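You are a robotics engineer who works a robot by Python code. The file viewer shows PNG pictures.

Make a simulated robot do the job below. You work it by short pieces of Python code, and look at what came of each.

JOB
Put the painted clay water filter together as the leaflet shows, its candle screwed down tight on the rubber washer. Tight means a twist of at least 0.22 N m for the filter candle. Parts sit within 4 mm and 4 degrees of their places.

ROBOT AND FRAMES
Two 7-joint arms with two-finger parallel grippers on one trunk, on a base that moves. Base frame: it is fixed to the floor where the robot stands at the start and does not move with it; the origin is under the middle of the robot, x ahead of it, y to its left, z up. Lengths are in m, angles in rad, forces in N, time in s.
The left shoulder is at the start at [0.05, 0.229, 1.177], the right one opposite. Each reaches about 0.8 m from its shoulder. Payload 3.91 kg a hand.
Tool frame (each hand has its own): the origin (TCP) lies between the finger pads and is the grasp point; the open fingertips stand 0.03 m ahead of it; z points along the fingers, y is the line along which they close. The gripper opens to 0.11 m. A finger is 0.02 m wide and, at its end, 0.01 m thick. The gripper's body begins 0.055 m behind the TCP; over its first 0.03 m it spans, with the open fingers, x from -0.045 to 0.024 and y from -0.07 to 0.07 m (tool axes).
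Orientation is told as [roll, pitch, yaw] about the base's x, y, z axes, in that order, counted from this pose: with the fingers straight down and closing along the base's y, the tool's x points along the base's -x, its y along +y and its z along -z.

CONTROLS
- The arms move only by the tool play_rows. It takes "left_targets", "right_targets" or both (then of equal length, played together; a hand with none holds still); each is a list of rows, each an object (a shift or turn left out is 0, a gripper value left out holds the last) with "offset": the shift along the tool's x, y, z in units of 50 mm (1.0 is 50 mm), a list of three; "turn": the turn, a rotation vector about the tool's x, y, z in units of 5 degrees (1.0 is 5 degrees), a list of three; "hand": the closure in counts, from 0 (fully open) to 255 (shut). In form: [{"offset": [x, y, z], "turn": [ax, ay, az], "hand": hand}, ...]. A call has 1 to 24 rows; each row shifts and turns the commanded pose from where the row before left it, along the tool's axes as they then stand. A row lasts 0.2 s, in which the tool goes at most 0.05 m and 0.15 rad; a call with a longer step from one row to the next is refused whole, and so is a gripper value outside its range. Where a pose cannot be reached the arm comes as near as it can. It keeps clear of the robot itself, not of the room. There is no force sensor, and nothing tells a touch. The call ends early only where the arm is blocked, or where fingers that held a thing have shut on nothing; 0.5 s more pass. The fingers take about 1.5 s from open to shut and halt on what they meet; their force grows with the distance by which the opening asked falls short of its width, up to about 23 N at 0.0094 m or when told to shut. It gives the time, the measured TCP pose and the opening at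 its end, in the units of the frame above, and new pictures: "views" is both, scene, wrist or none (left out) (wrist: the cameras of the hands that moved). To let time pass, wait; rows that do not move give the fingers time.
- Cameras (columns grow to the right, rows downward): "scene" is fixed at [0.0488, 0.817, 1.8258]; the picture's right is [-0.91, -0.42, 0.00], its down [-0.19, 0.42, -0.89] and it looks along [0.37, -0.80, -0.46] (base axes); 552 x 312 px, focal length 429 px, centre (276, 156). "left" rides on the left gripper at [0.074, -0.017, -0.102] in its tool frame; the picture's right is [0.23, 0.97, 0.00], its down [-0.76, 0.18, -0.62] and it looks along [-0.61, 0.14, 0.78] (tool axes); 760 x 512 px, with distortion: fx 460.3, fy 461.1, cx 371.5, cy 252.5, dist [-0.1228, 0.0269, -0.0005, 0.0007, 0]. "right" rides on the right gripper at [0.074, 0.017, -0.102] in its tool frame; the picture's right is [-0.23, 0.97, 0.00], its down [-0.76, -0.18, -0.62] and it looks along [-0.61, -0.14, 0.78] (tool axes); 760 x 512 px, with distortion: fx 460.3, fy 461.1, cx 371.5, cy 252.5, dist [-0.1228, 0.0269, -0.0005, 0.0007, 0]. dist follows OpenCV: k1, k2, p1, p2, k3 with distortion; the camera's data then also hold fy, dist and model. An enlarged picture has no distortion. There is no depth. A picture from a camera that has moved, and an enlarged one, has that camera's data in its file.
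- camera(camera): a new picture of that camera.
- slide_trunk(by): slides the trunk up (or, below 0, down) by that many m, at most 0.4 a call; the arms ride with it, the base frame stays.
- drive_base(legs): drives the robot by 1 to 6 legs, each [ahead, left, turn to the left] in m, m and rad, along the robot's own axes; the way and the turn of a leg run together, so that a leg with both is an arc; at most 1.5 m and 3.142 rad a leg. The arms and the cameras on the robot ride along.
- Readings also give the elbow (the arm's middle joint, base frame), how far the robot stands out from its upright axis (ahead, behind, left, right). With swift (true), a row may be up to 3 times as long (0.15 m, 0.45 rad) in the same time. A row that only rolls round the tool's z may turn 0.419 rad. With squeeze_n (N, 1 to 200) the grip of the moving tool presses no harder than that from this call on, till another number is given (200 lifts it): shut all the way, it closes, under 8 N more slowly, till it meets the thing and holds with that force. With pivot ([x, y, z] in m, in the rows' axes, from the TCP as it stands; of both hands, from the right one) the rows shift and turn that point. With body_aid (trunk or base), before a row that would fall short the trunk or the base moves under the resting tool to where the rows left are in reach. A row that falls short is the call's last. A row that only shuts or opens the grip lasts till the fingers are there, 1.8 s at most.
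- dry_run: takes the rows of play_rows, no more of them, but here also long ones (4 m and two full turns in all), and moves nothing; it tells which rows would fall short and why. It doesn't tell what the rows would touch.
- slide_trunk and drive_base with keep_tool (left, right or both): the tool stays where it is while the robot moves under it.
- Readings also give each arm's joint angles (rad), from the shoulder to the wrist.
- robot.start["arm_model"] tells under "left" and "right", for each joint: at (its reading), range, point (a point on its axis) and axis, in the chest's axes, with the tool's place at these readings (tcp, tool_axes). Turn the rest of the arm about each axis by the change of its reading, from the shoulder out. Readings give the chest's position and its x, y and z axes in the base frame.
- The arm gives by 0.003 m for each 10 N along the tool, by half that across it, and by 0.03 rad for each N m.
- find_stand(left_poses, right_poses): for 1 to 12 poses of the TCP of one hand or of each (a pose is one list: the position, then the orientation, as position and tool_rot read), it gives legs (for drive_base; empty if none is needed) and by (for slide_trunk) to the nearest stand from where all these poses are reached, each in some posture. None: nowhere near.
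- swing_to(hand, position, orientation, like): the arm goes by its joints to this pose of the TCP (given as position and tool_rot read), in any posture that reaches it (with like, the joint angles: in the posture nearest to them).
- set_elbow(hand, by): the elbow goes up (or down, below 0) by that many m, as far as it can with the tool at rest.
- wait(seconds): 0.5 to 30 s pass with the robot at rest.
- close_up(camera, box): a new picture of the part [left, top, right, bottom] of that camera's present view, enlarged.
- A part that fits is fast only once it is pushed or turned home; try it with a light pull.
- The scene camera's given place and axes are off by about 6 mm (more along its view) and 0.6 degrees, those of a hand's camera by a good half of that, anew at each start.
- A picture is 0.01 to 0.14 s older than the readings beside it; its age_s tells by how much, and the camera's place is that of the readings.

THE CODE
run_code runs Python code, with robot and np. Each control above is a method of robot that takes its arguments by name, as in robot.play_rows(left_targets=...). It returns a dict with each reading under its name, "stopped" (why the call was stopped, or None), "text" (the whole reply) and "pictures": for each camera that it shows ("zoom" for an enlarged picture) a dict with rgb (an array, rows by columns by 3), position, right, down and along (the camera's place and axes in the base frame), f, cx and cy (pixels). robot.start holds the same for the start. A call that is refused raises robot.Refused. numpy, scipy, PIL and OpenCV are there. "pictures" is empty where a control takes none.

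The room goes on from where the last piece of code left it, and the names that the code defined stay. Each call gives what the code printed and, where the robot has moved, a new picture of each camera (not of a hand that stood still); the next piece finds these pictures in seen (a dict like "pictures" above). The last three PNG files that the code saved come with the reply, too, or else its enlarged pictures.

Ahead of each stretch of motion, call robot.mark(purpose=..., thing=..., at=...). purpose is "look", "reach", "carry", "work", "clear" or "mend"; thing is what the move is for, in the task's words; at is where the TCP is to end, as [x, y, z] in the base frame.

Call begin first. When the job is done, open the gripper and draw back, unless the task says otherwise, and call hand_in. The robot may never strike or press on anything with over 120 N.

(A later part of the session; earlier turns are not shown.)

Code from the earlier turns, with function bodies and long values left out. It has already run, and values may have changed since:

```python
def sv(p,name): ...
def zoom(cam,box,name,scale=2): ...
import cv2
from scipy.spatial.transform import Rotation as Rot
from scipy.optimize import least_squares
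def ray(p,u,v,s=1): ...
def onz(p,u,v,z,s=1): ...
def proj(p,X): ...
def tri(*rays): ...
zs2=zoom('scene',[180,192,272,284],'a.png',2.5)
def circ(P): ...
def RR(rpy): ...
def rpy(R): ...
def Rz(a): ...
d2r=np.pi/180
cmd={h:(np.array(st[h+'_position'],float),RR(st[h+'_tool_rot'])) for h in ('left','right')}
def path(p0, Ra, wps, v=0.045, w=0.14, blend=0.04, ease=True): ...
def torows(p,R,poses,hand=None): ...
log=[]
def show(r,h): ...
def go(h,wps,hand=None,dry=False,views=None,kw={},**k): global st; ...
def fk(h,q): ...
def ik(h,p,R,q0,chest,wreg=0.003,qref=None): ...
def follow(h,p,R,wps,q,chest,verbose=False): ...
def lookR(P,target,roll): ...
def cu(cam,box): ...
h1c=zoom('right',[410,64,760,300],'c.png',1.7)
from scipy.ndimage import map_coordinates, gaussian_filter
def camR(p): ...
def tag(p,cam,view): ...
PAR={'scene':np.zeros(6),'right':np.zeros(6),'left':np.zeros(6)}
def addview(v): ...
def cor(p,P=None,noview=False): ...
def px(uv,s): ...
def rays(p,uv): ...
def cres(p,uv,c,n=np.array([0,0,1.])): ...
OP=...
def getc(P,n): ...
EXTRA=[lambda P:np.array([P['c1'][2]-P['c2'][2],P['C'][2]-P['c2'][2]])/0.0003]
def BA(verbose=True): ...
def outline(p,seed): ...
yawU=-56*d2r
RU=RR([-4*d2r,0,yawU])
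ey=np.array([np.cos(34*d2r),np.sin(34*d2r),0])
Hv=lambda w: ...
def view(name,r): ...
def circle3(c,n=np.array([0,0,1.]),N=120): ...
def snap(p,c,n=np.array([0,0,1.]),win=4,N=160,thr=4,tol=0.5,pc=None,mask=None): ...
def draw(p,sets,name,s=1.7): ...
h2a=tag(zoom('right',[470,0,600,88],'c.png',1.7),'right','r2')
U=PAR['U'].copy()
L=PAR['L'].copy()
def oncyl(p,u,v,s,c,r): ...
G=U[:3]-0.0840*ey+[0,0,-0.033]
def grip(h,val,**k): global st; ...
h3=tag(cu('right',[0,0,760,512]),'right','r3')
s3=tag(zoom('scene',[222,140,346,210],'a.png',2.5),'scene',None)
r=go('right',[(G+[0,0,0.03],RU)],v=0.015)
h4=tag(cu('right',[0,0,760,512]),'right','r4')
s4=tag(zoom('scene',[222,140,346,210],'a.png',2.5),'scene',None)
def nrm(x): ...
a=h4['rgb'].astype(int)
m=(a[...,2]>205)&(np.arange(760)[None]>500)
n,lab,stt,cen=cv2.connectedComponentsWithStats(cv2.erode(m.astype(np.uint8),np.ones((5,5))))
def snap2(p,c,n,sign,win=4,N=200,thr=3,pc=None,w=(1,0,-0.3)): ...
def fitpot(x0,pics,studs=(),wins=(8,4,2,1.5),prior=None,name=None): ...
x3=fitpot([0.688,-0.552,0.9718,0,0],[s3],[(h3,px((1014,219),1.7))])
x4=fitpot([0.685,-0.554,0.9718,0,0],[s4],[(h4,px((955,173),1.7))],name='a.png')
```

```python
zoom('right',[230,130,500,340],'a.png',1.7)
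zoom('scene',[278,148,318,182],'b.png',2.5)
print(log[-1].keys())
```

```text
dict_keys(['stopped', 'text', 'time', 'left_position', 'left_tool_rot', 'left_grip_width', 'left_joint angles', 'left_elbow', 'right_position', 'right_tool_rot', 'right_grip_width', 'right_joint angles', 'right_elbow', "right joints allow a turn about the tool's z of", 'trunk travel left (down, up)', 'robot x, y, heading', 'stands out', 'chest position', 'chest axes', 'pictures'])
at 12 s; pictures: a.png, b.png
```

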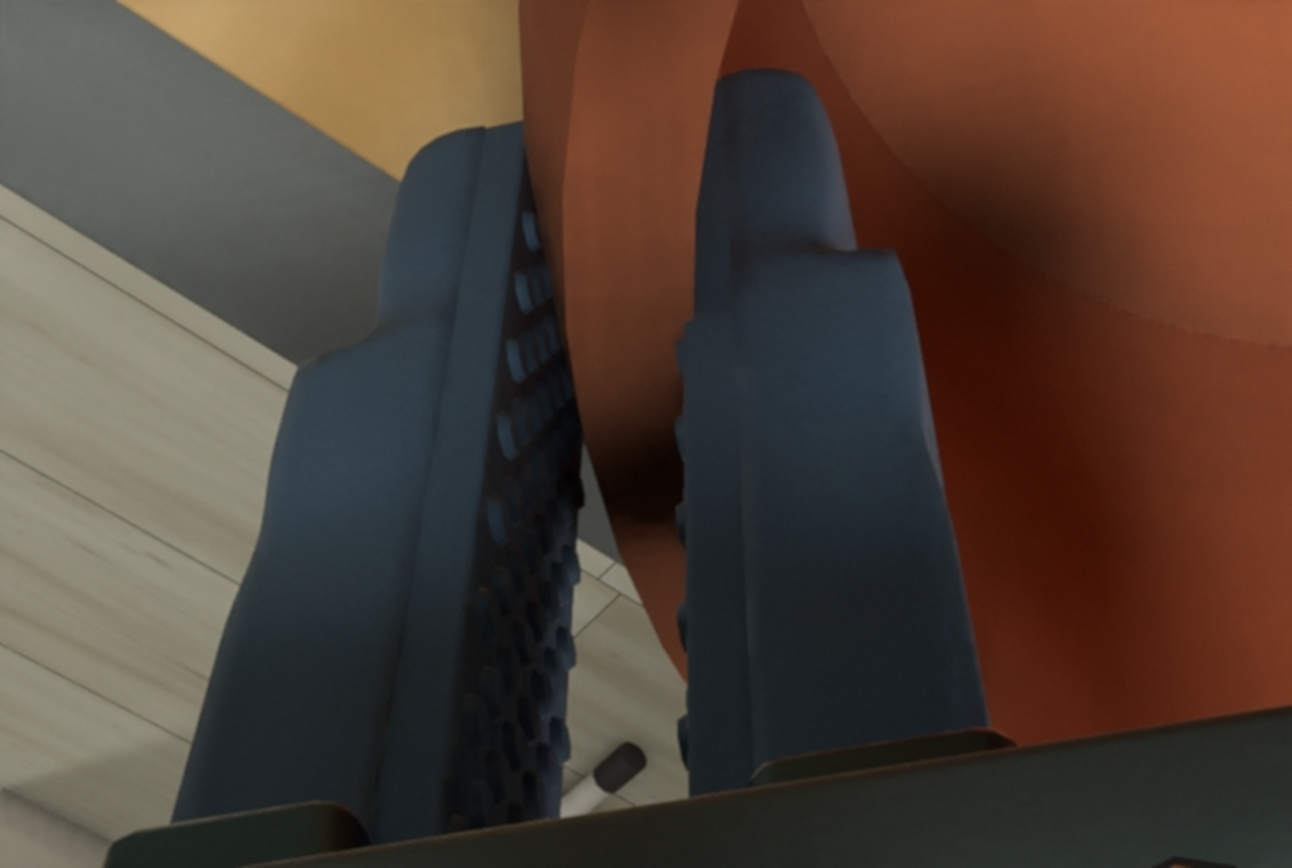

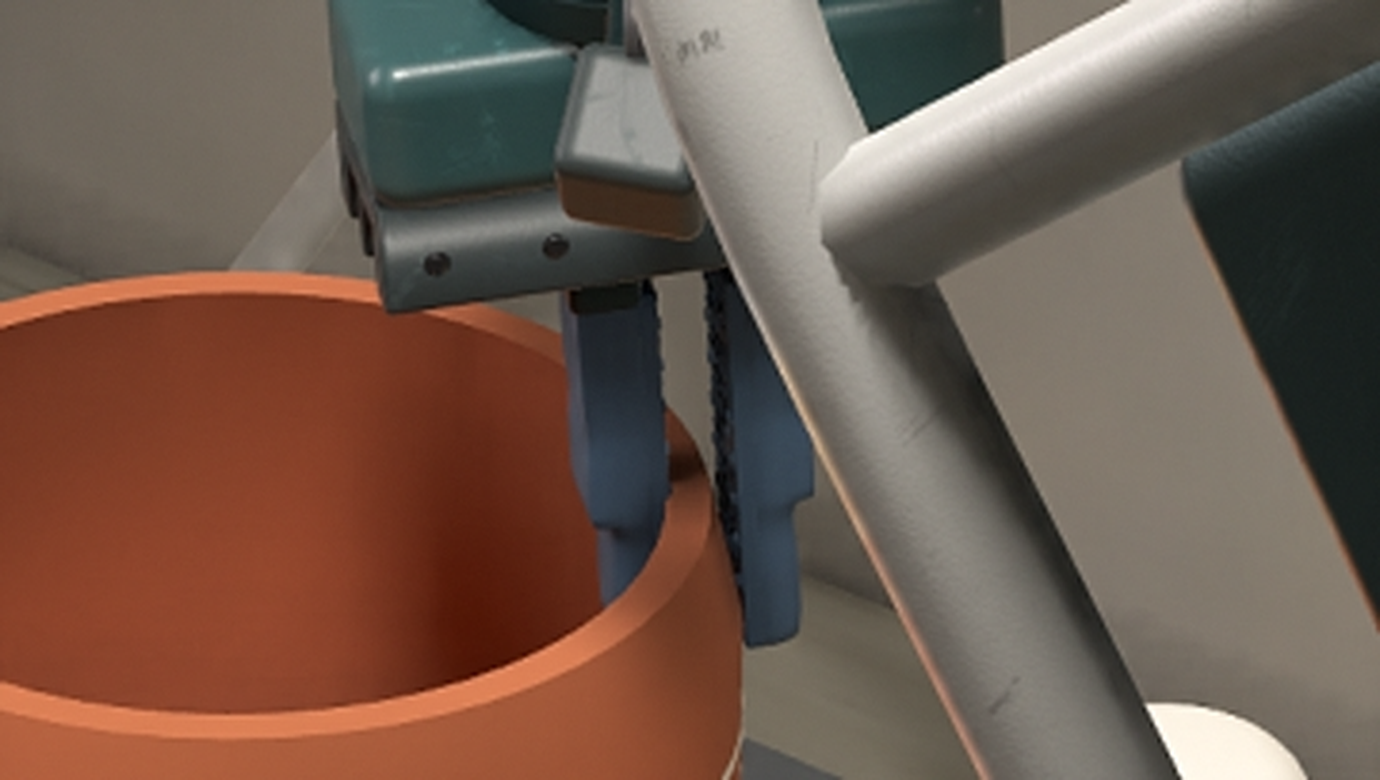

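```python
G2=G-0.0032*ey;G2[2]=U[2]-0.025;RU2=RR([-5*d2r,0,yawU])
robot.mark(purpose='mend',thing='upper clay pot',at=G2.tolist())
r=grip('right',Hv(0.028))
r=go('right',[(G2,RU2)],v=0.025,hand=Hv(0.028))
r=robot.play_rows(right_targets=[{'hand':255}]*5,squeeze_n=200);show(r,'right');log.append(r)
s5=tag(cu('scene',[232,148,324,208]),'scene',None)
x5=fitpot(x4,[s5],prior=np.array([.05,.05,.0003,.2,.2]))
```

```text
t 12.7 right [ 0.6147 -0.5929  0.9681] [-0.067  0.002 -0.976] w 0.0283 stopped None
   err mm [ 0.2081  0.5483 -0.7167] rot [ 0.0032 -0.0012  0.0014] q [-0.838, 2.014, 0.34, 1.183, -1.114, 1.257, -2.374] elbow [0.353, -0.5065, 1.2559] chest [0.1855, -0.0006, 1.1764]
t 13.6 right [ 0.6107 -0.5943  0.9454] [-0.086 -0.004 -0.976] w 0.0283 stopped None
   err mm [-1.139   0.9378 -1.4167] rot [-0.0026 -0.0033  0.0014] q [-0.897, 2.016, 0.337, 1.183, -1.114, 1.204, -2.37] elbow [0.3577, -0.5054, 1.249] chest [0.1855, -0.0007, 1.1764]
t 15.2 right [ 0.6107 -0.5939  0.9456] [-0.099 -0.002 -0.972] w 0.0095 stopped None
   err mm [-1.139   1.3378 -1.2167] rot [-0.0082  0.0086  0.0054] q [-0.906, 2.028, 0.335, 1.178, -1.114, 1.213, -2.368] elbow [0.3605, -0.5037, 1.2487] chest [0.1856, -0.0005, 1.1764]
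pot [ 0.6836 -0.5541  0.972 ] tilt deg [ 0.0284 -0.0308] sd [0.2286 0.4509 0.2879 0.6293 0.5934] med 0.23297267415854267 [145, 162] stud res []
at 15 s; pictures: scene, right, 070_zoom.png
```

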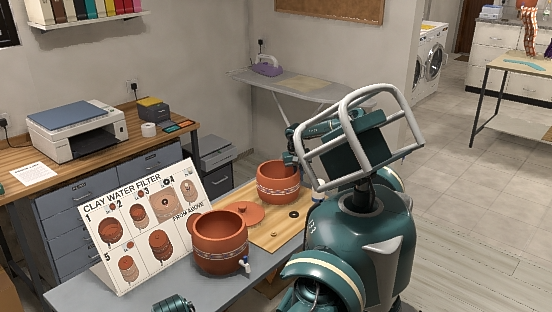

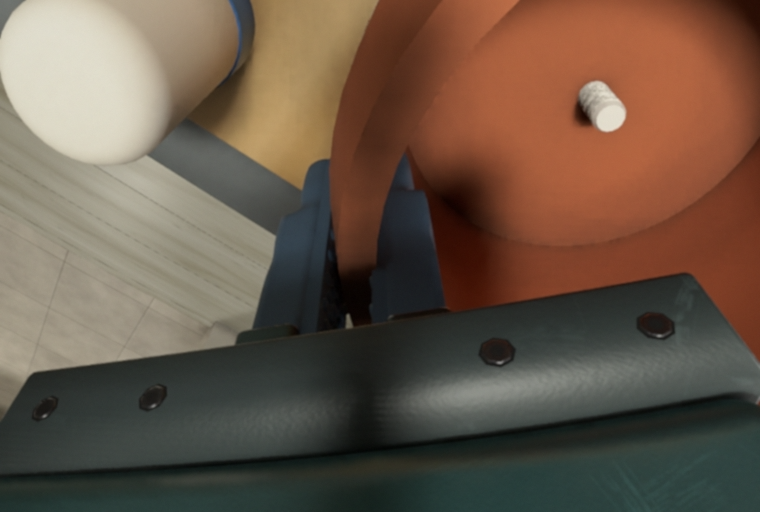

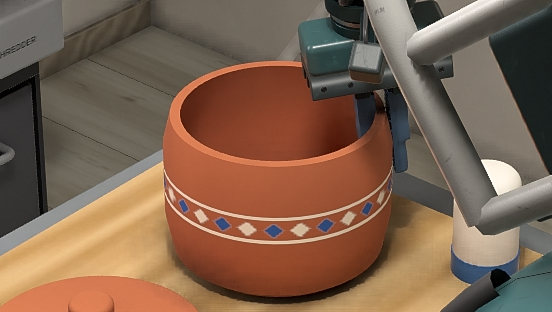

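```python
robot.mark(purpose='carry',thing='upper clay pot',at=[0.634,-0.18,1.08])
r=go('right',[(G2+[0,0,0.015],RU2)],v=0.005,hand=255)
view('r6',r);h6=tag(cu('right',[0,0,760,512]),'right','r6')
s6=tag(cu('scene',[232,148,324,208]),'scene',None)
x6=fitpot(x5+[0,0,0.003,0,0],[s6],wins=(12,8,4,2,1.5),prior=np.array([.003,.003,.05,.2,.2]),name='a.png')
```

```text
t 17.2 right [ 0.6126 -0.594   0.9609] [-0.09  -0.003 -0.975] w 0.0124 stopped None
   err mm [ 0.761   1.2378 -0.9167] rot [-0.004   0.0006  0.0024] q [-0.848, 2.009, 0.349, 1.196, -1.145, 1.26, -2.353] elbow [0.3515, -0.505, 1.2511] chest [0.1871, -0.0021, 1.1757]
pot [ 0.6858 -0.5539  0.9795] tilt deg [4.3151 3.028 ] sd [0.4565 0.9012 0.5773 0.7448 0.6142] med 0.19914036247240952 [150, 163] stud res []
at 17 s; pictures: scene, right, a.png
```

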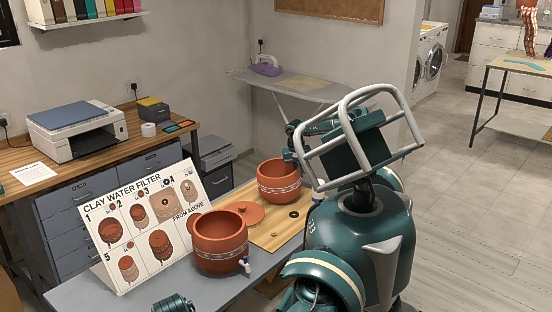

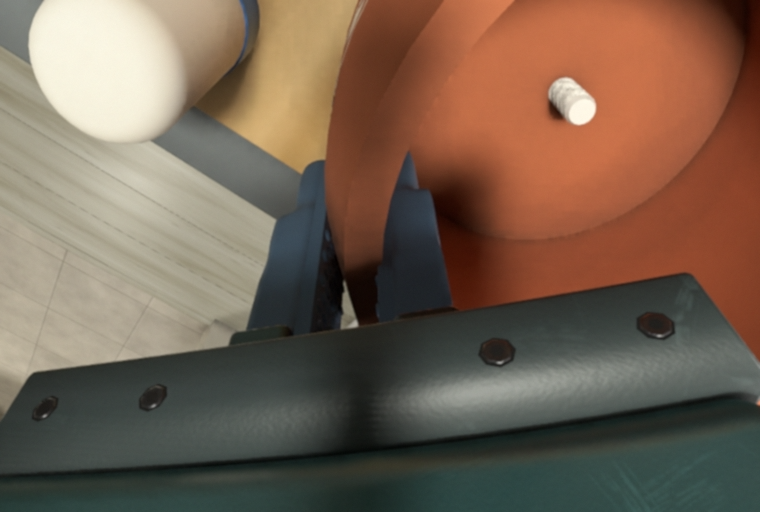

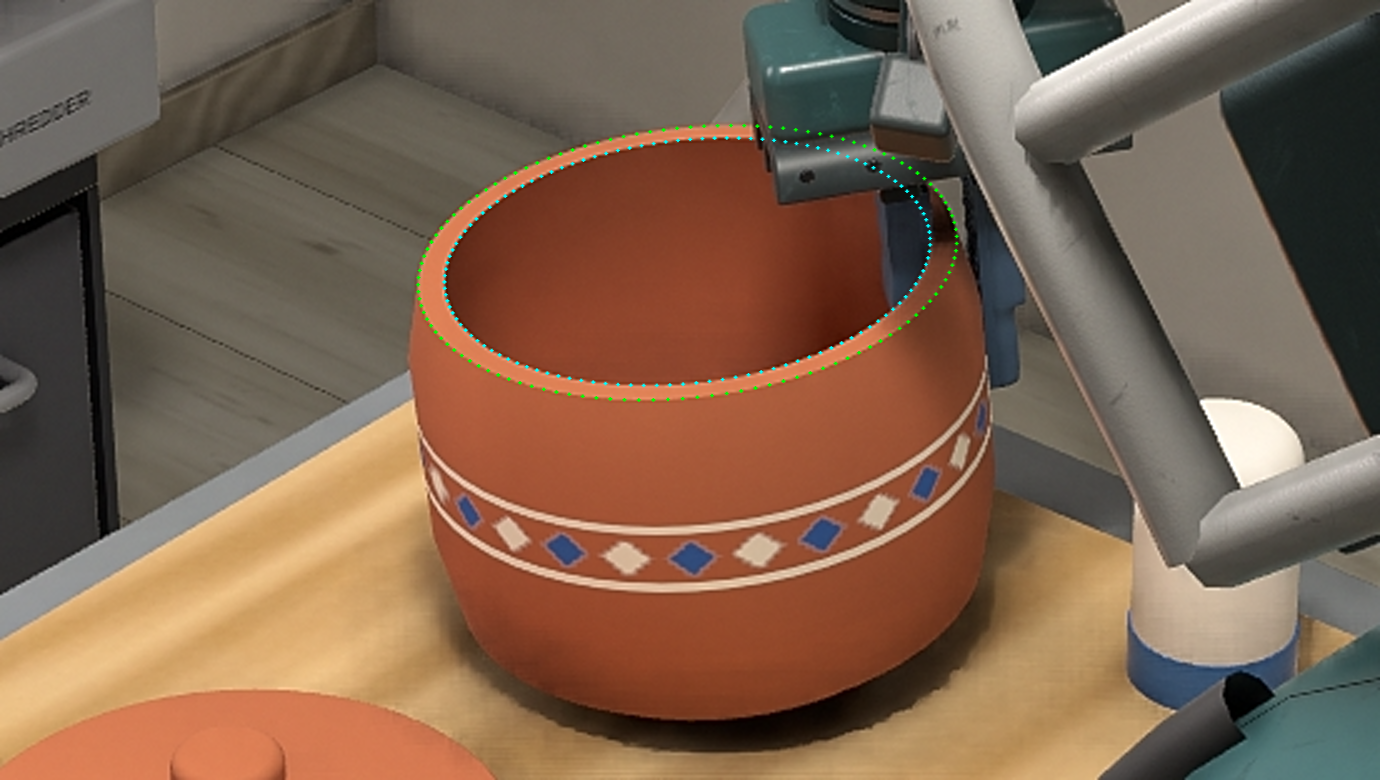

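```python
RU3=RR([0.3*d2r,0,yawU])
r=go('right',[(G2+[0,0,0.04],RU3)],v=0.008,w=0.03,hand=255)
view('r7',r);h7=tag(cu('right',[0,0,760,512]),'right','r7')
s7=tag(cu('scene',[232,142,324,202]),'scene',None)
def studtop(p,guess,rad=40):
    a=p['rgb'].astype(float)[...,2];yy,xx=np.mgrid[:a.shape[0],:a.shape[1]];m=np.hypot(xx-guess[0],yy-guess[1])<rad
    return a,m
x7=fitpot([0.6836,-0.553,1.012,0,0],[s7],wins=(14,8,4,2,1.5),prior=np.array([.003,.003,.05,.2,.2]),name='a.png')
draw(h7,[proj(cor(h7),circle3(np.r_[x7[:3],rr],nrm(x7))) for rr in U[3:]]+[proj(cor(h7),x7[:3]-0.0848*nrm(x7))],'b.png')
```

```text
t 18.5 right [ 0.6136 -0.594   0.9861] [ 0.001  0.001 -0.981] w 0.0124 stopped None
   err mm [ 1.761   1.2378 -0.7167] rot [-0.0015  0.0041 -0.0036] q [-0.733, 1.946, 0.349, 1.218, -1.15, 1.292, -2.372] elbow [0.3319, -0.5142, 1.257] chest [0.187, -0.0021, 1.1757]
pot [ 0.6841 -0.5554  1.0117] tilt deg [ 0.0964 -0.1775] sd [0.3995 0.8025 0.4901 0.6848 0.5728] med 0.23918207554233162 [161, 163] stud res []
at 19 s; pictures: scene, right, a.png, b.png
```

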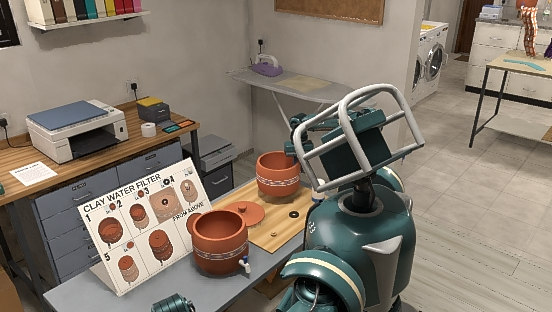

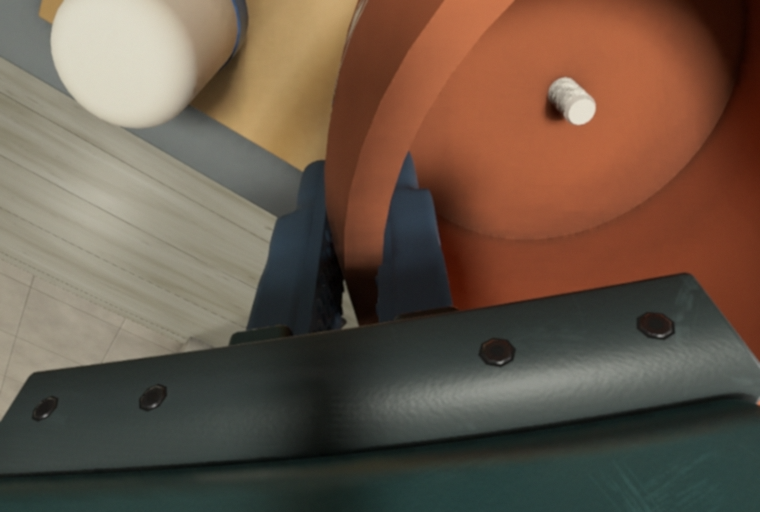

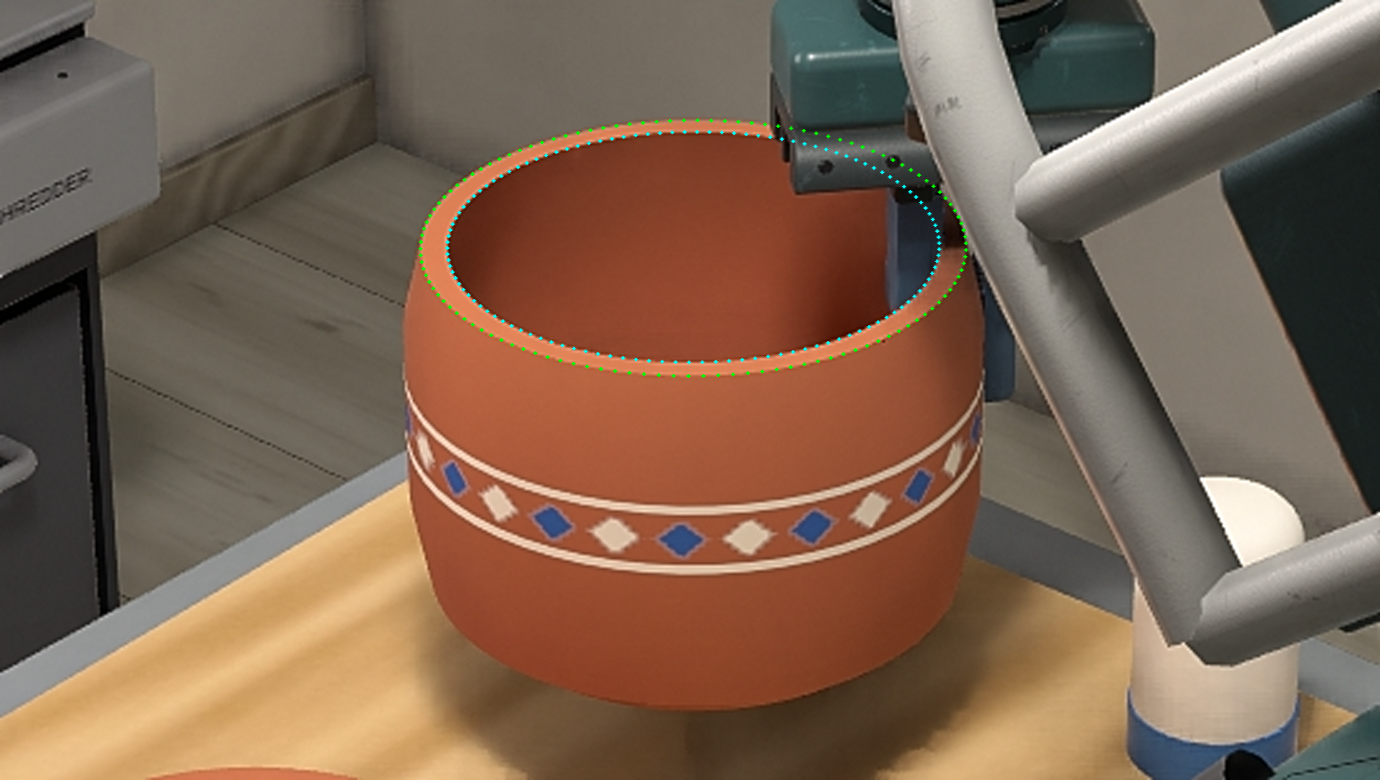

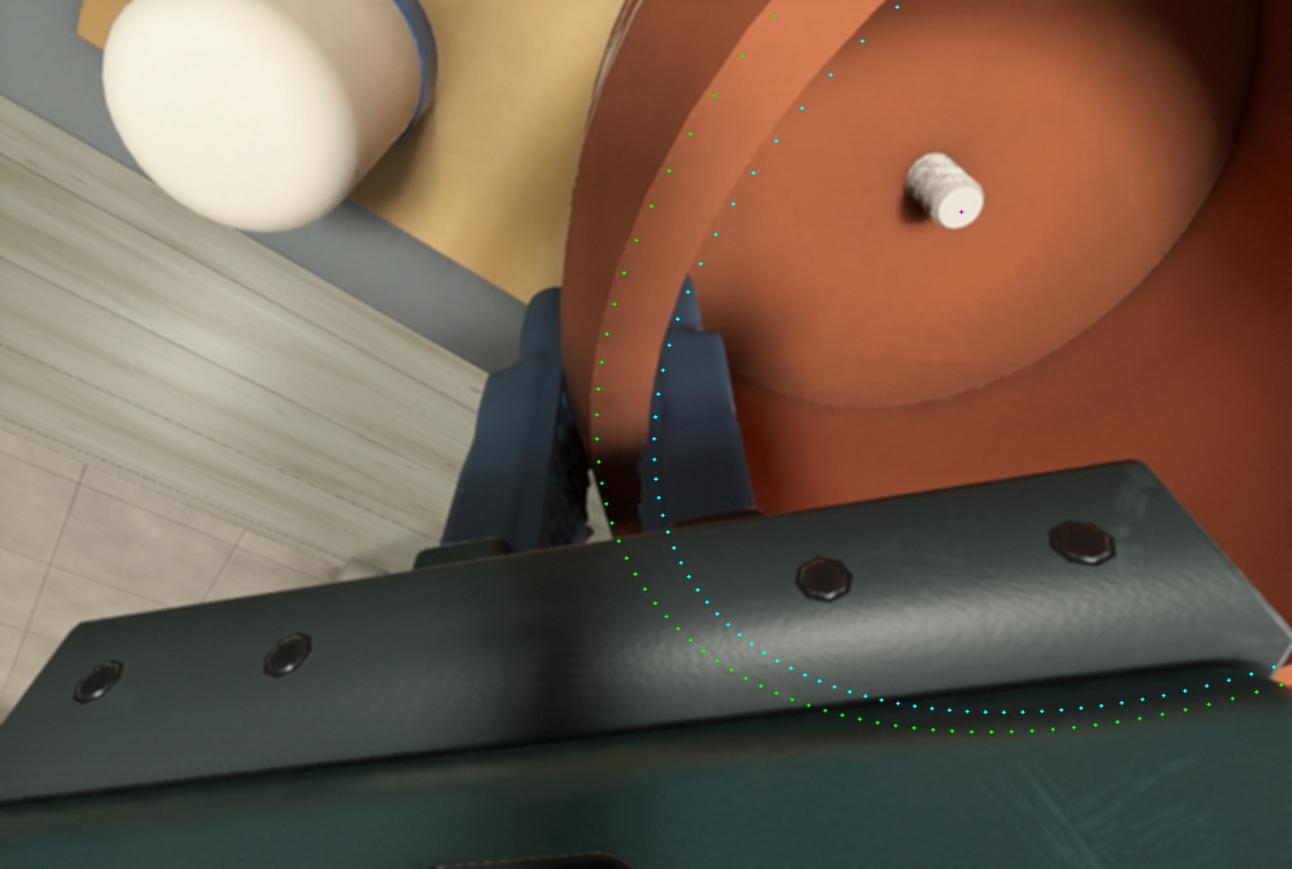

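```python
ph=oncyl(s7,682,540,2.5,x7,0.0895)[0]
lb=[oncyl(zs2,*q,2.5,L,0.0925)[0] for q in [(475,522),(571,549),(684,543),(786,507)]];print(ph,lb)
per=360/14;dy=((np.mean(np.array(lb)-per*np.arange(4))-ph)%per);print(dy)
dy=dy if dy<18 else dy-per
off=Rz(dy*d2r)@(np.array([0.6835,-0.5548,1.012])-cmd['right'][0]);RU4=Rz(dy*d2r)@RU3
T=np.array([L[0],L[1],L[2]+0.125+0.02])-off;p0=cmd['right'][0]
W=[(p0+[0,0.02,0.12],RU3),(T+[0,-0.20,0.015],Rz(dy*d2r/2)@RU3),(T+[0,-0.02,0.012],RU4),(T,RU4)]
print(T);go('right',W,v=0.03,dry=True)
```

```text
112.7 [np.float64(80.5), np.float64(105.8), np.float64(131.6), np.float64(157.2)]
18.93214285714285
[ 0.6173 -0.1523  1.1091]
20 rows every row is in reach
at 19 s; pictures: scene
```

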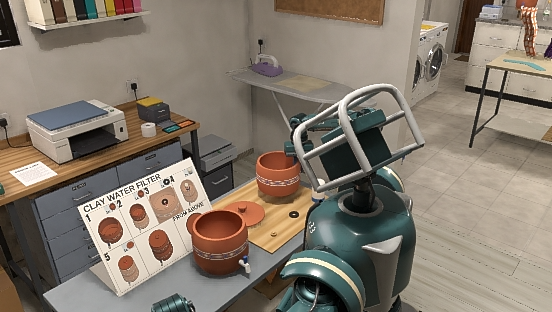

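```python
print('leaflet corner',onz(cor(h1c),197,707,0.842,1.7))
r=go('right',W,v=0.028,hand=255)
view('r8',r);h8=tag(cu('right',[0,0,760,512]),'right','r8')
s8=tag(cu('scene',[165,160,275,245]),'scene',None)
x8=fitpot([L[0],L[1],L[2]+0.145,0,0],[s8],wins=(8,4,2,1.5),prior=np.array([.01,.01,.0005,.2,.2]),name='a.png')
draw(h8,[proj(cor(h8),circle3(np.r_[x8[:3],rr],nrm(x8))) for rr in U[3:]]+[proj(cor(h8),x8[:3]-0.0848*nrm(x8))],'b.png')
```

```text
leaflet corner [ 0.7691 -0.247   0.842 ]
t 23.4 right [ 0.6166 -0.152   1.1089] [ 0.005  0.006 -1.097] w 0.0125 stopped None
   err mm [-0.7053  0.3162 -0.198 ] rot [ 0.0052  0.003  -0.0012] q [-0.822, 2.538, 1.012, 1.819, -1.0, 1.365, -1.063] elbow [0.4389, -0.3926, 1.3475] chest [0.1864, 0.0009, 1.1762]
pot [ 0.6943 -0.121   1.1355] tilt deg [ 0.1376 -0.4553] sd [0.5057 0.6707 0.5153 0.8106 0.7292] med 0.235046251966529 [133, 172] stud res []
at 23 s; pictures: scene, right, a.png, b.png
```

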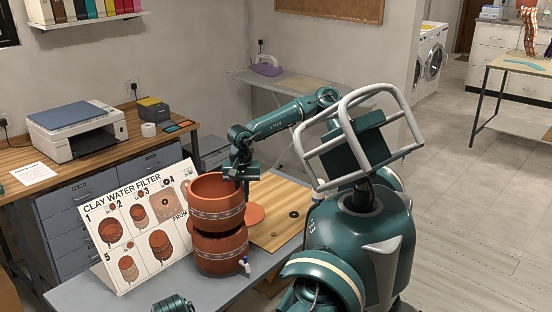

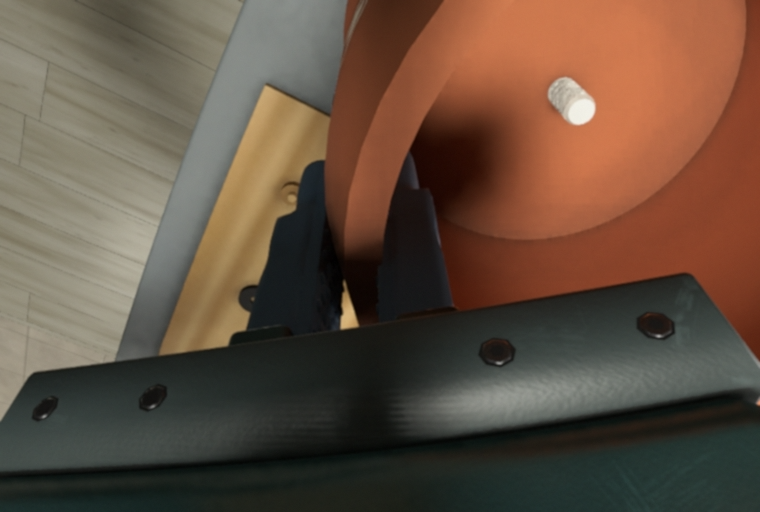

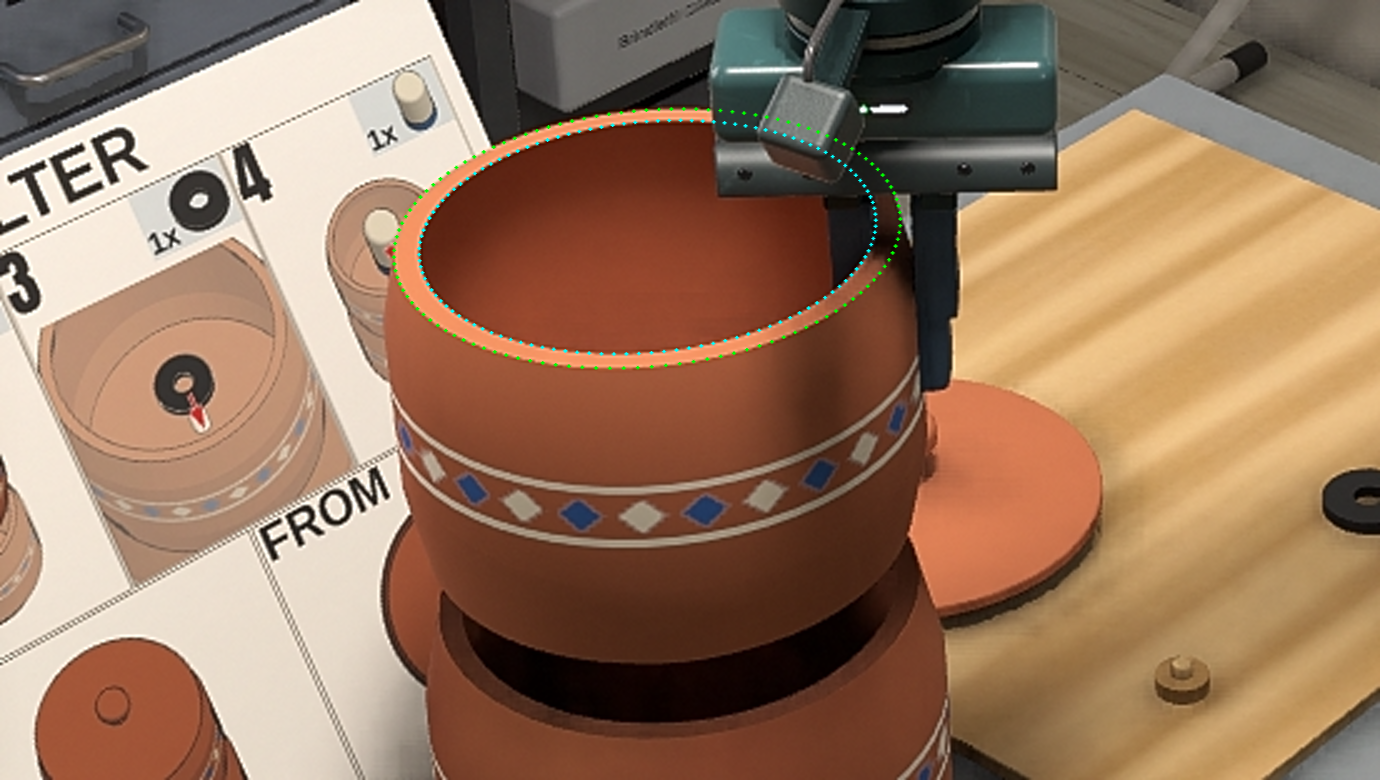

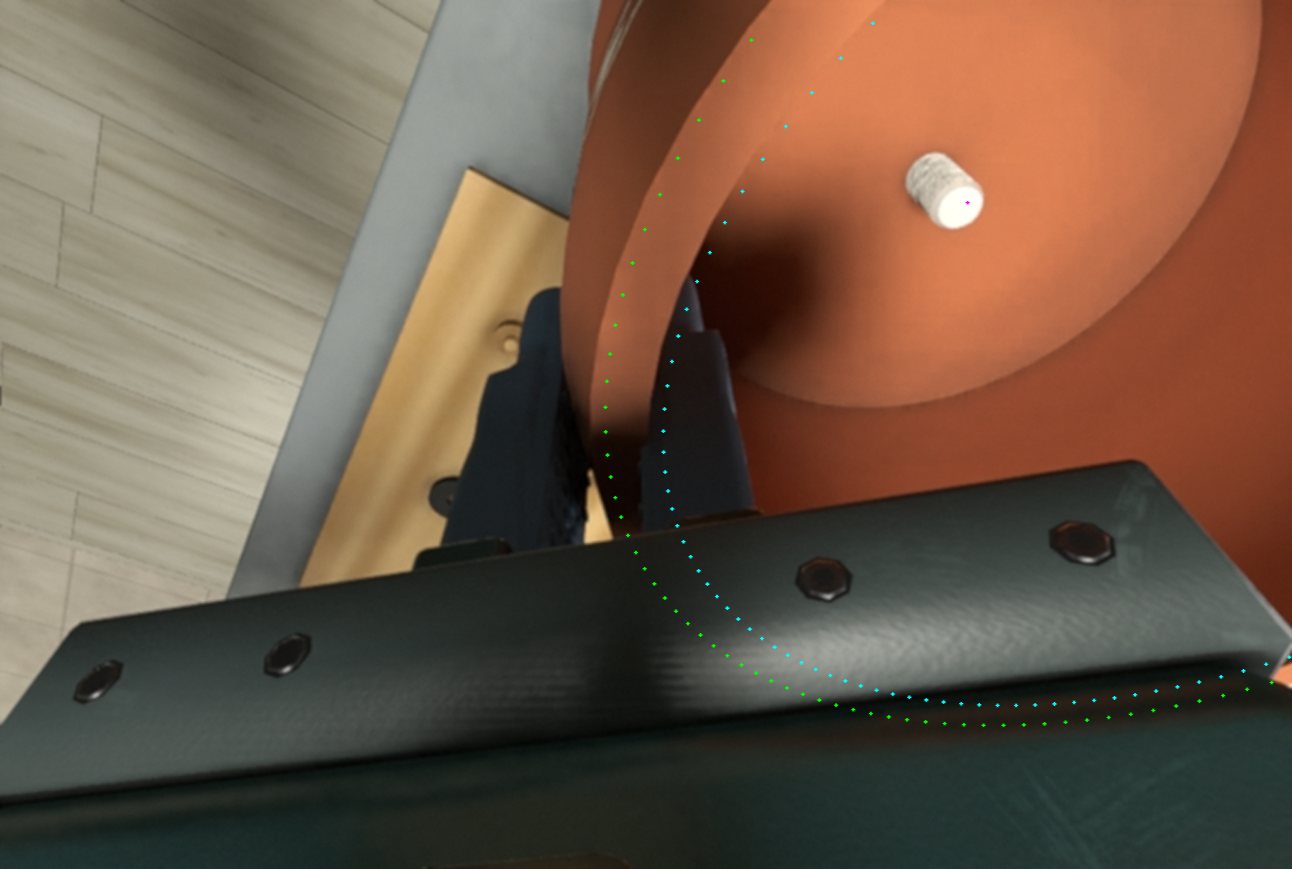

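```python
OT=[]  # tilted pot observations: (pose name, picture, uv, kind)
PAR['stud']=np.array([0.0848,0.005])
def potres(P):
    out=[];cc={}
    for n,p,uv,kind in OT:
        if id(p) not in cc:cc[id(p)]=cor(p,P)
        x=P[n];nn=nrm(x)
        c=np.r_[x[:3]-P['stud'][0]*nn,P['stud'][1]] if kind=='s' else np.r_[x[:3],P['U'][3 if kind=='o' else 4]]
        if kind=='s': out.append((proj(cc[id(p)],c[:3])[0]-uv)/0.6*430/p['f'])
        else: out.append(cres(cc[id(p)],uv,c,nn)/0.4/np.sqrt(max(1,len(uv)/16)))
    return np.concatenate(out)
EXTRA.append(potres);EXTRA.append(lambda P:np.r_[(proj(cor(h2a,P),P['U'][:3]-[0,0,P['stud'][0]])[0]-px((682,290),1.7))/2,(P['stud'][1]-0.005)/1e-4])
def clean(p,x,kind,win):
    rr=PAR['U'][3 if kind=='o' else 4];n=nrm(x);c=cor(p)
    uv=snap2(p,np.r_[x[:3],rr],n,-1 if kind=='o' else 1,win=win,N=200 if p['cam']=='scene' else 500,thr=1.5)
    if p['cam']!='scene': uv=uv[uv[:,1]<(622-(uv[:,0]*1.7-78)*0.153)/1.7-45]
    s=least_squares(lambda y:np.r_[cres(c,uv,np.r_[y,rr],n)/0.3,(y-x[:3])/0.003],x[:3],loss='cauchy',x_scale=0.001)
    return uv[abs(s.fun[:-3])<1.5]
def addpot(n,x,pics,studs=(),flat=False):
    PAR[n]=np.array(x,float)
    for p in pics:
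        for kind in 'oi':
            uv=clean(p,x,kind,2 if p['cam']=='scene' else 13);print(n,p['cam'],kind,len(uv),end='; ')
            if len(uv)>15:OT.append((n,p,uv,kind))
    for p,uv in studs:OT.append((n,p,uv,'s'))
    if flat:EXTRA.append(lambda P:np.r_[(P[n][2]-P['U'][2])/0.0002,P[n][3:]/0.0005])
addpot('x3',x3,[s3,h3],[(h3,px((1014,219),1.7))],True);addpot('x4',x4,[s4,h4],[(h4,px((955,173),1.7))],True)
addpot('x7',x7,[s7,h7],[(h7,px((958.5,207.5),1.7))]);addpot('x8',x8,[s8,h8],[(h8,px((958.5,207.5),1.7))])
OP+=[('c2',h8,px((468,168),1.7)),('peg',h8,px((509.5,345),1.7)),('c1',h7,px((78,36),1.7))]
BA()
x=PAR['x8'];print('foot - seat',x[:3]-0.12*nrm(x)-PAR['L'][:3])
zoom('scene',[215,140,275,190],'a.png',2.5)
```

```text
x3 scene o 142; x3 scene i 163; x3 right o 15; x3 right i 35; x4 scene o 161; x4 scene i 173; x4 right o 37; x4 right i 50; x7 scene o 155; x7 scene i 165; x7 right o 52; x7 right i 60; x8 scene o 131; x8 scene i 167; x8 right o 51; x8 right i 46; scene [ 0.0098  0.0041  0.0001  0.0006 -0.0101  0.0042] sd mm [1.7 1.4 2.2 0.7 1.1 1. ]
right [ 0.0031  0.0016  0.0013 -0.0027  0.0035 -0.0033] sd mm [0.3 0.6 1.  1.  1.1 1.2]
left [-0.0003 -0.0018 -0.0028  0.0028 -0.0023 -0.0001] sd mm [0.4 0.7 1.1 2.4 2.3 1.6]
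r0 [-0.0002  0.0011 -0.0007 -0.0017 -0.0006  0.0001] sd mm [0.5 0.5 0.5 0.8 0.8 0.9]
l0 [-0.0004 -0.0002  0.0001  0.0002 -0.0003  0.0001] sd mm [0.5 0.5 0.6 1.  1.  1. ]
r1 [-0.0006 -0.0001 -0.0003  0.0005 -0.0002  0.0008] sd mm [0.4 0.4 0.4 0.8 0.8 0.8]
c1 [ 0.4432 -0.6202  0.8474] sd mm [0.4 0.6 1.2]
c2 [ 0.5495 -0.2154  0.8474] sd mm [0.6 0.5 1.2]
peg [ 0.5868 -0.3074  0.8597] sd mm [0.6 0.5 1.3]
tap [ 0.5804 -0.0887  0.9199] sd mm [0.7 0.6 1.3]
L [ 0.6919 -0.1211  0.9904  0.0839  0.0756] sd mm [0.6 0.5 1.2 0.1 0.1]
U [ 0.6832 -0.5461  0.9727  0.0839  0.0757] sd mm [0.4 0.5 1.2 0.1 0.1]
W [ 0.5678 -0.4502  0.8544  0.02  ] sd mm [0.5 0.5 1.3 0.1]
Lid [ 0.7461 -0.3637  0.8598  0.0855] sd mm [0.8 0.6 1.3 0.3]
C [ 0.522  -0.5959  0.8475  0.0271] sd mm [0.5 0.7 1.3 0.3]
fin [-0.0004  0.001  -0.0001] sd mm [0.2 0.3 0.9]
r2 [ 0.0001 -0.0008  0.0006  0.0003 -0.0005 -0.0005] sd mm [0.3 0.3 0.4 0.9 0.9 1. ]
r3 [-0.0002  0.     -0.0002  0.0003  0.0002  0.0002] sd mm [0.3 0.3 0.5 0.9 1.  1. ]
r4 [-0.0002  0.0005 -0.0002  0.0001  0.0005  0.0005] sd mm [0.3 0.3 0.5 0.9 1.  1. ]
r6 [-0.  0.  0. -0.  0.  0.] sd mm [0.6 0.6 0.6 1.  1.  1. ]
r7 [ 0.0002 -0.0003 -0.0001  0.0005  0.0003  0.0005] sd mm [0.3 0.3 0.5 0.9 0.9 0.9]
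r8 [ 0.0006 -0.001   0.0001  0.0003 -0.0001 -0.0005] sd mm [0.5 0.4 0.5 0.9 0.9 1. ]
stud [0.0851 0.005 ] sd mm [0.4 0.1]
x3 [ 0.6853 -0.5501  0.9726  0.0001  0.    ] sd mm [0.4 0.6 1.2 0.5 0.5]
x4 [ 0.6829 -0.553   0.9726  0.0001  0.    ] sd mm [0.4 0.6 1.2 0.5 0.5]
x7 [ 0.6826 -0.5537  1.0133  0.0024 -0.0031] sd mm [0.5 0.6 1.2 1.5 1.4]
x8 [ 0.6924 -0.1209  1.1369  0.0027 -0.0076] sd mm [0.6 0.6 1.2 1.6 1.5]
[('scene', 1.3), ('right', 0.9), ('left', 0.6), ('r0', 1.1), ('l0', 0.3), ('r1', 0.6), ('fin', 1.2), ('r2', 0.8), ('r3', 0.3), ('r4', 0.5), ('r6', 0.0), ('r7', 0.4), ('r8', 0.8), ('c1', 1.0), ('c1', 0.4), ('c1', 0.5), ('c2', 0.4), ('c2', 0.3), ('c2', 0.5), ('peg', 0.6), ('peg', 0.1), ('peg', 0.3), ('peg', 0.5), ('tap', 0.9), ('tap', 0.5), ('tap', 0.1), ('c2', 0.9), ('peg', 0.3), ('c1', 0.5), ('Lo:None', 0.1), ('Li:None', 0.1), ('Lo:l0', 0.1), ('Li:l0', 0.1), ('Lo:r1', 0.1), ('Li:r1', 0.1), ('Uo:None', 0.1), ('Ui:None', 0.1), ('Uo:r1', 0.2), ('Ui:r1', 0.2), ('W:None', 0.5), ('W:r1', 1.5), ('W:r0', 0.3), ('Lid:None', 1.0), ('Lid:r1', 1.5), ('C:None', 1.3), ('C:r1', 0.4), ('Uo:r2', 0.2), ('Ui:r2', 0.1), ('fin', 1.8), ('fin', 1.9), ('fin', 0.8), ('fin', 2.1), ('fin', 0.0), ('fin', 0.4), ('fin', 0.8), ('fin', 0.4), ('x', 0.3), ('x', 0.3), ('x', 0.2), ('x', 0.6), ('x', 0.2), ('x', 0.2)]
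foot - seat [0.0001 0.0011 0.0265]
at 23 s; pictures: a.png
```

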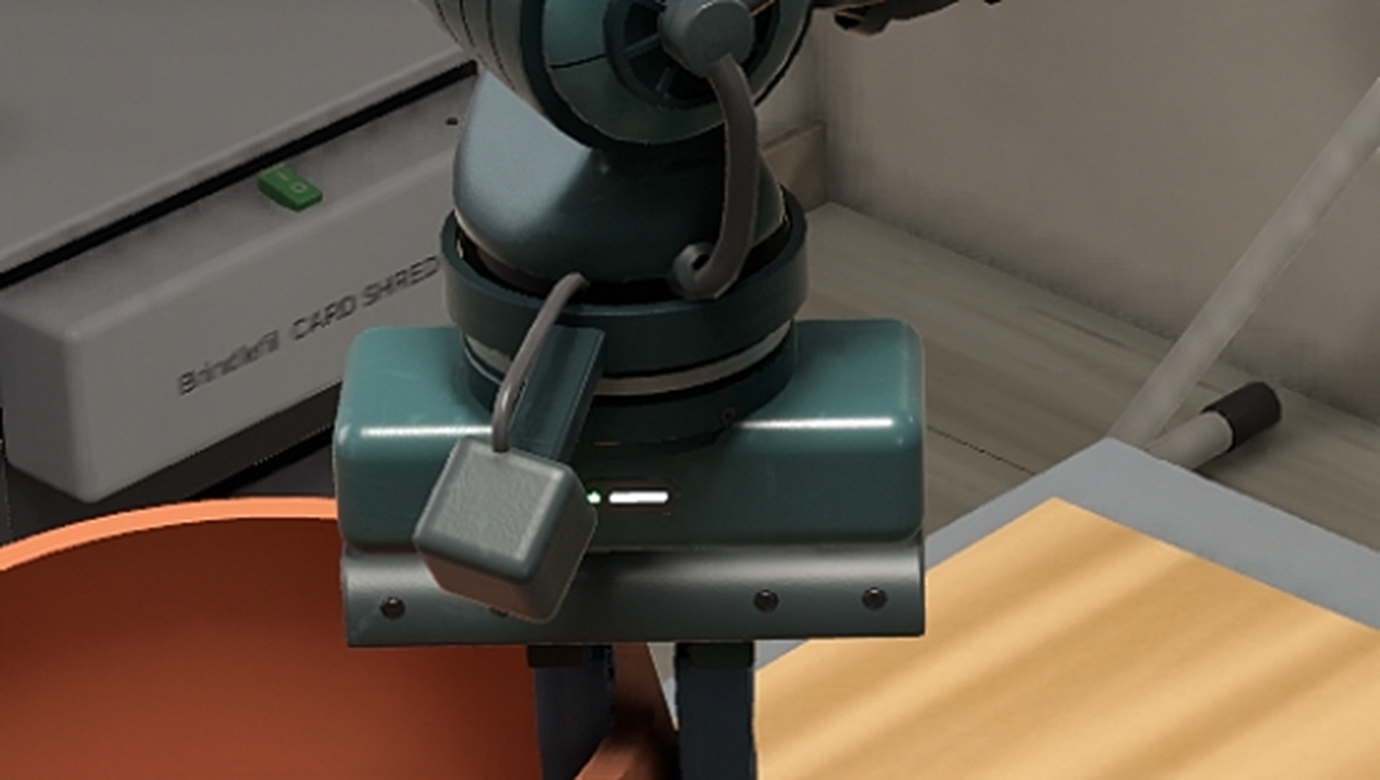

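```python
L=PAR['L'].copy();x=PAR['x8'];Q=Rot.from_rotvec(np.cross(nrm(x),[0,0,1])).as_matrix()
p0,Rc=cmd['right'];T=np.array([L[0],L[1],L[2]+0.1145])+Q@(p0-x[:3]);print(T-p0)
r=go('right',[(T+[0,0,0.02],Q@Rc),(T,Q@Rc)],v=0.006,hand=255)
view('r9',r);h9=tag(cu('right',[0,0,760,512]),'right','r9')
s9=tag(cu('scene',[165,165,275,250]),'scene',None)
x9=fitpot([L[0],L[1],L[2]+0.115,0,0],[s9],prior=np.array([.002,.002,.002,.2,.2]),name='a.png');print(x9[:3]-L[:3])
```

```text
[-0.0004 -0.0004 -0.032 ]
t 25.7 right [ 0.6183 -0.1523  1.0783] [ 0.003 -0.004 -1.094] w 0.0125 stopped None
   err mm [1.3754 0.4219 1.1727] rot [0.0031 0.0028 0.0017] q [-0.86, 2.546, 0.97, 1.855, -1.052, 1.293, -1.038] elbow [0.4449, -0.391, 1.3419] chest [0.1863, 0.001, 1.1762]
pot [ 0.6923 -0.1204  1.1064] tilt deg [-0.137   0.1178] sd [0.4622 0.6064 0.4925 0.8734 0.7796] med 0.2532824883515891 [139, 161] stud res []
[0.0004 0.0007 0.116 ]
at 26 s; pictures: scene, right, a.png
```

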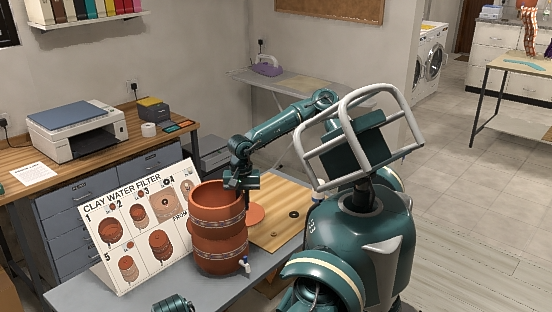

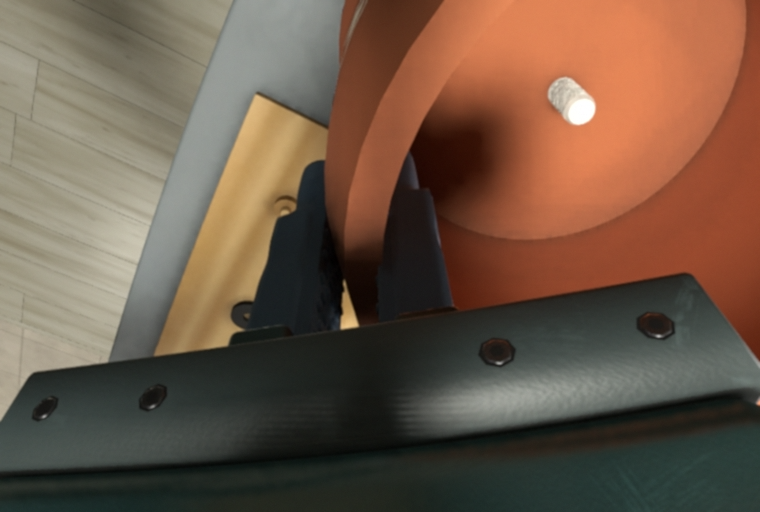

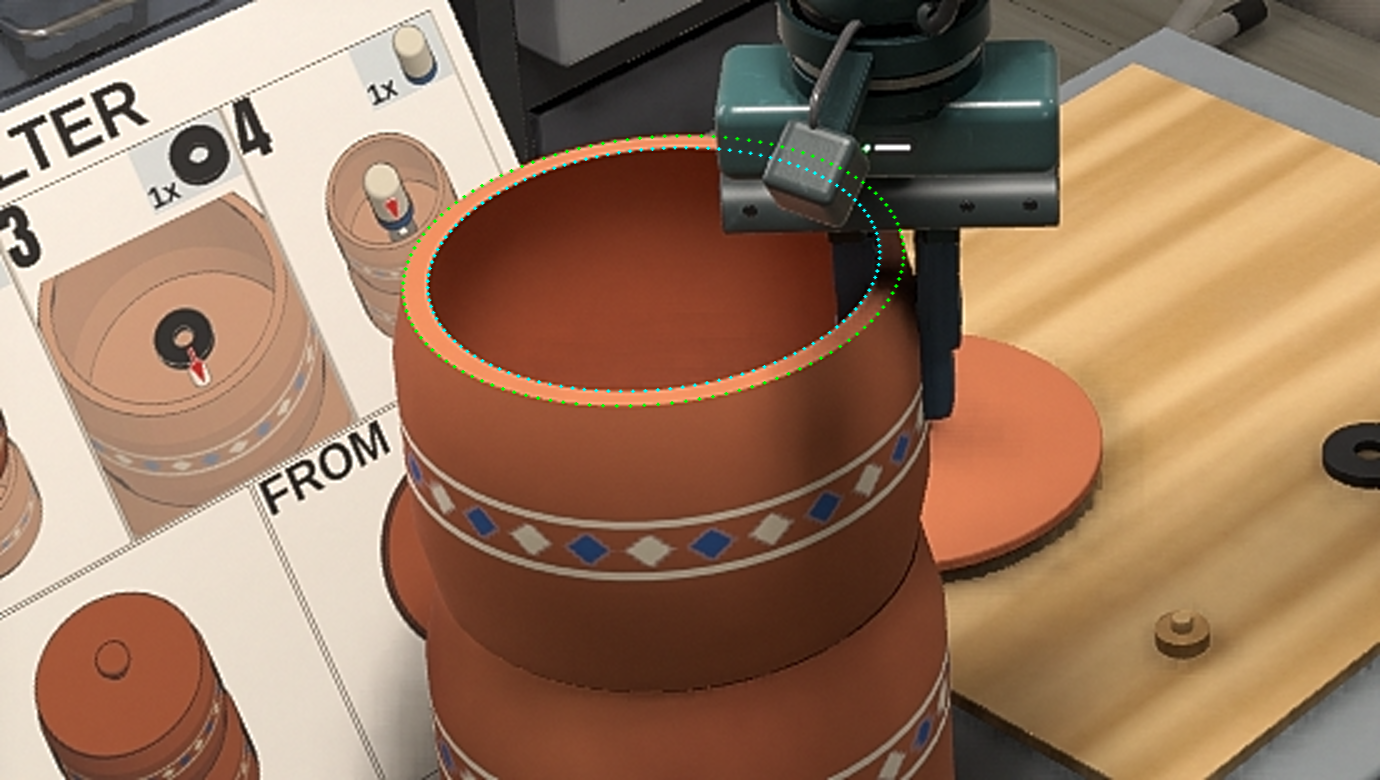

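```python
p0,Rc=cmd['right'];Wc=PAR['W'].copy();RW=RR([0,0,-60*d2r]);zb=PAR['c2'][2]
robot.mark(purpose='clear',thing='upper clay pot',at=(p0+[0,0,0.085]).tolist())
r=grip('right',Hv(0.06))
robot.mark(purpose='reach',thing='rubber washer',at=[Wc[0],Wc[1],zb+0.031])
W=[(p0+[0,0,0.095],Rc),([0.585,-0.28,1.15],RW),([Wc[0],Wc[1],0.99],RW),([Wc[0],Wc[1],zb+0.06],RW)]
r=go('right',W,hand=Hv(0.06),blend=0.03)
view('r10',r);h10=tag(zoom('right',[230,20,500,202],'a.png',1.7),'right','r10')
s10=tag(cu('scene',[165,165,275,250]),'scene',None)
x10=fitpot([L[0],L[1],L[2]+0.115,0,0],[s10],prior=np.array([.002,.002,.002,.2,.2]));print(x10[:3]-L[:3])
s10b=tag(zoom('scene',[265,185,325,225],'b.png',2.5),'scene',None)
```

```text
t 27.4 right [ 0.616  -0.1519  1.0779] [ 0.004 -0.011 -1.092] w 0.0602 stopped None
   err mm [-0.9246  0.8219  0.7727] rot [-0.0027 -0.0013  0.0037] q [-0.859, 2.55, 0.965, 1.857, -1.056, 1.29, -1.035] elbow [0.4435, -0.3867, 1.3388] chest [0.1849, -0.0009, 1.1766]
t 30.7 right [ 0.5686 -0.4474  0.9077] [ 0.004 -0.001 -1.049] w 0.0602 stopped None
   err mm [0.8312 2.8152 0.326 ] rot [ 0.0011 -0.004  -0.0018] q [-0.895, 1.752, 0.555, 1.826, -1.543, 1.203, -1.719] elbow [0.2997, -0.5329, 1.2047] chest [0.1849, -0.0008, 1.1768]
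pot [ 0.6937 -0.1217  1.105 ] tilt deg [ 0.0008 -0.0073] sd [0.3065 0.4323 0.334  0.6359 0.6193] med 0.24999198207802417 [190, 200] stud res []
[ 0.0018 -0.0006  0.1146]
at 31 s; pictures: scene, right, a.png, b.png
```

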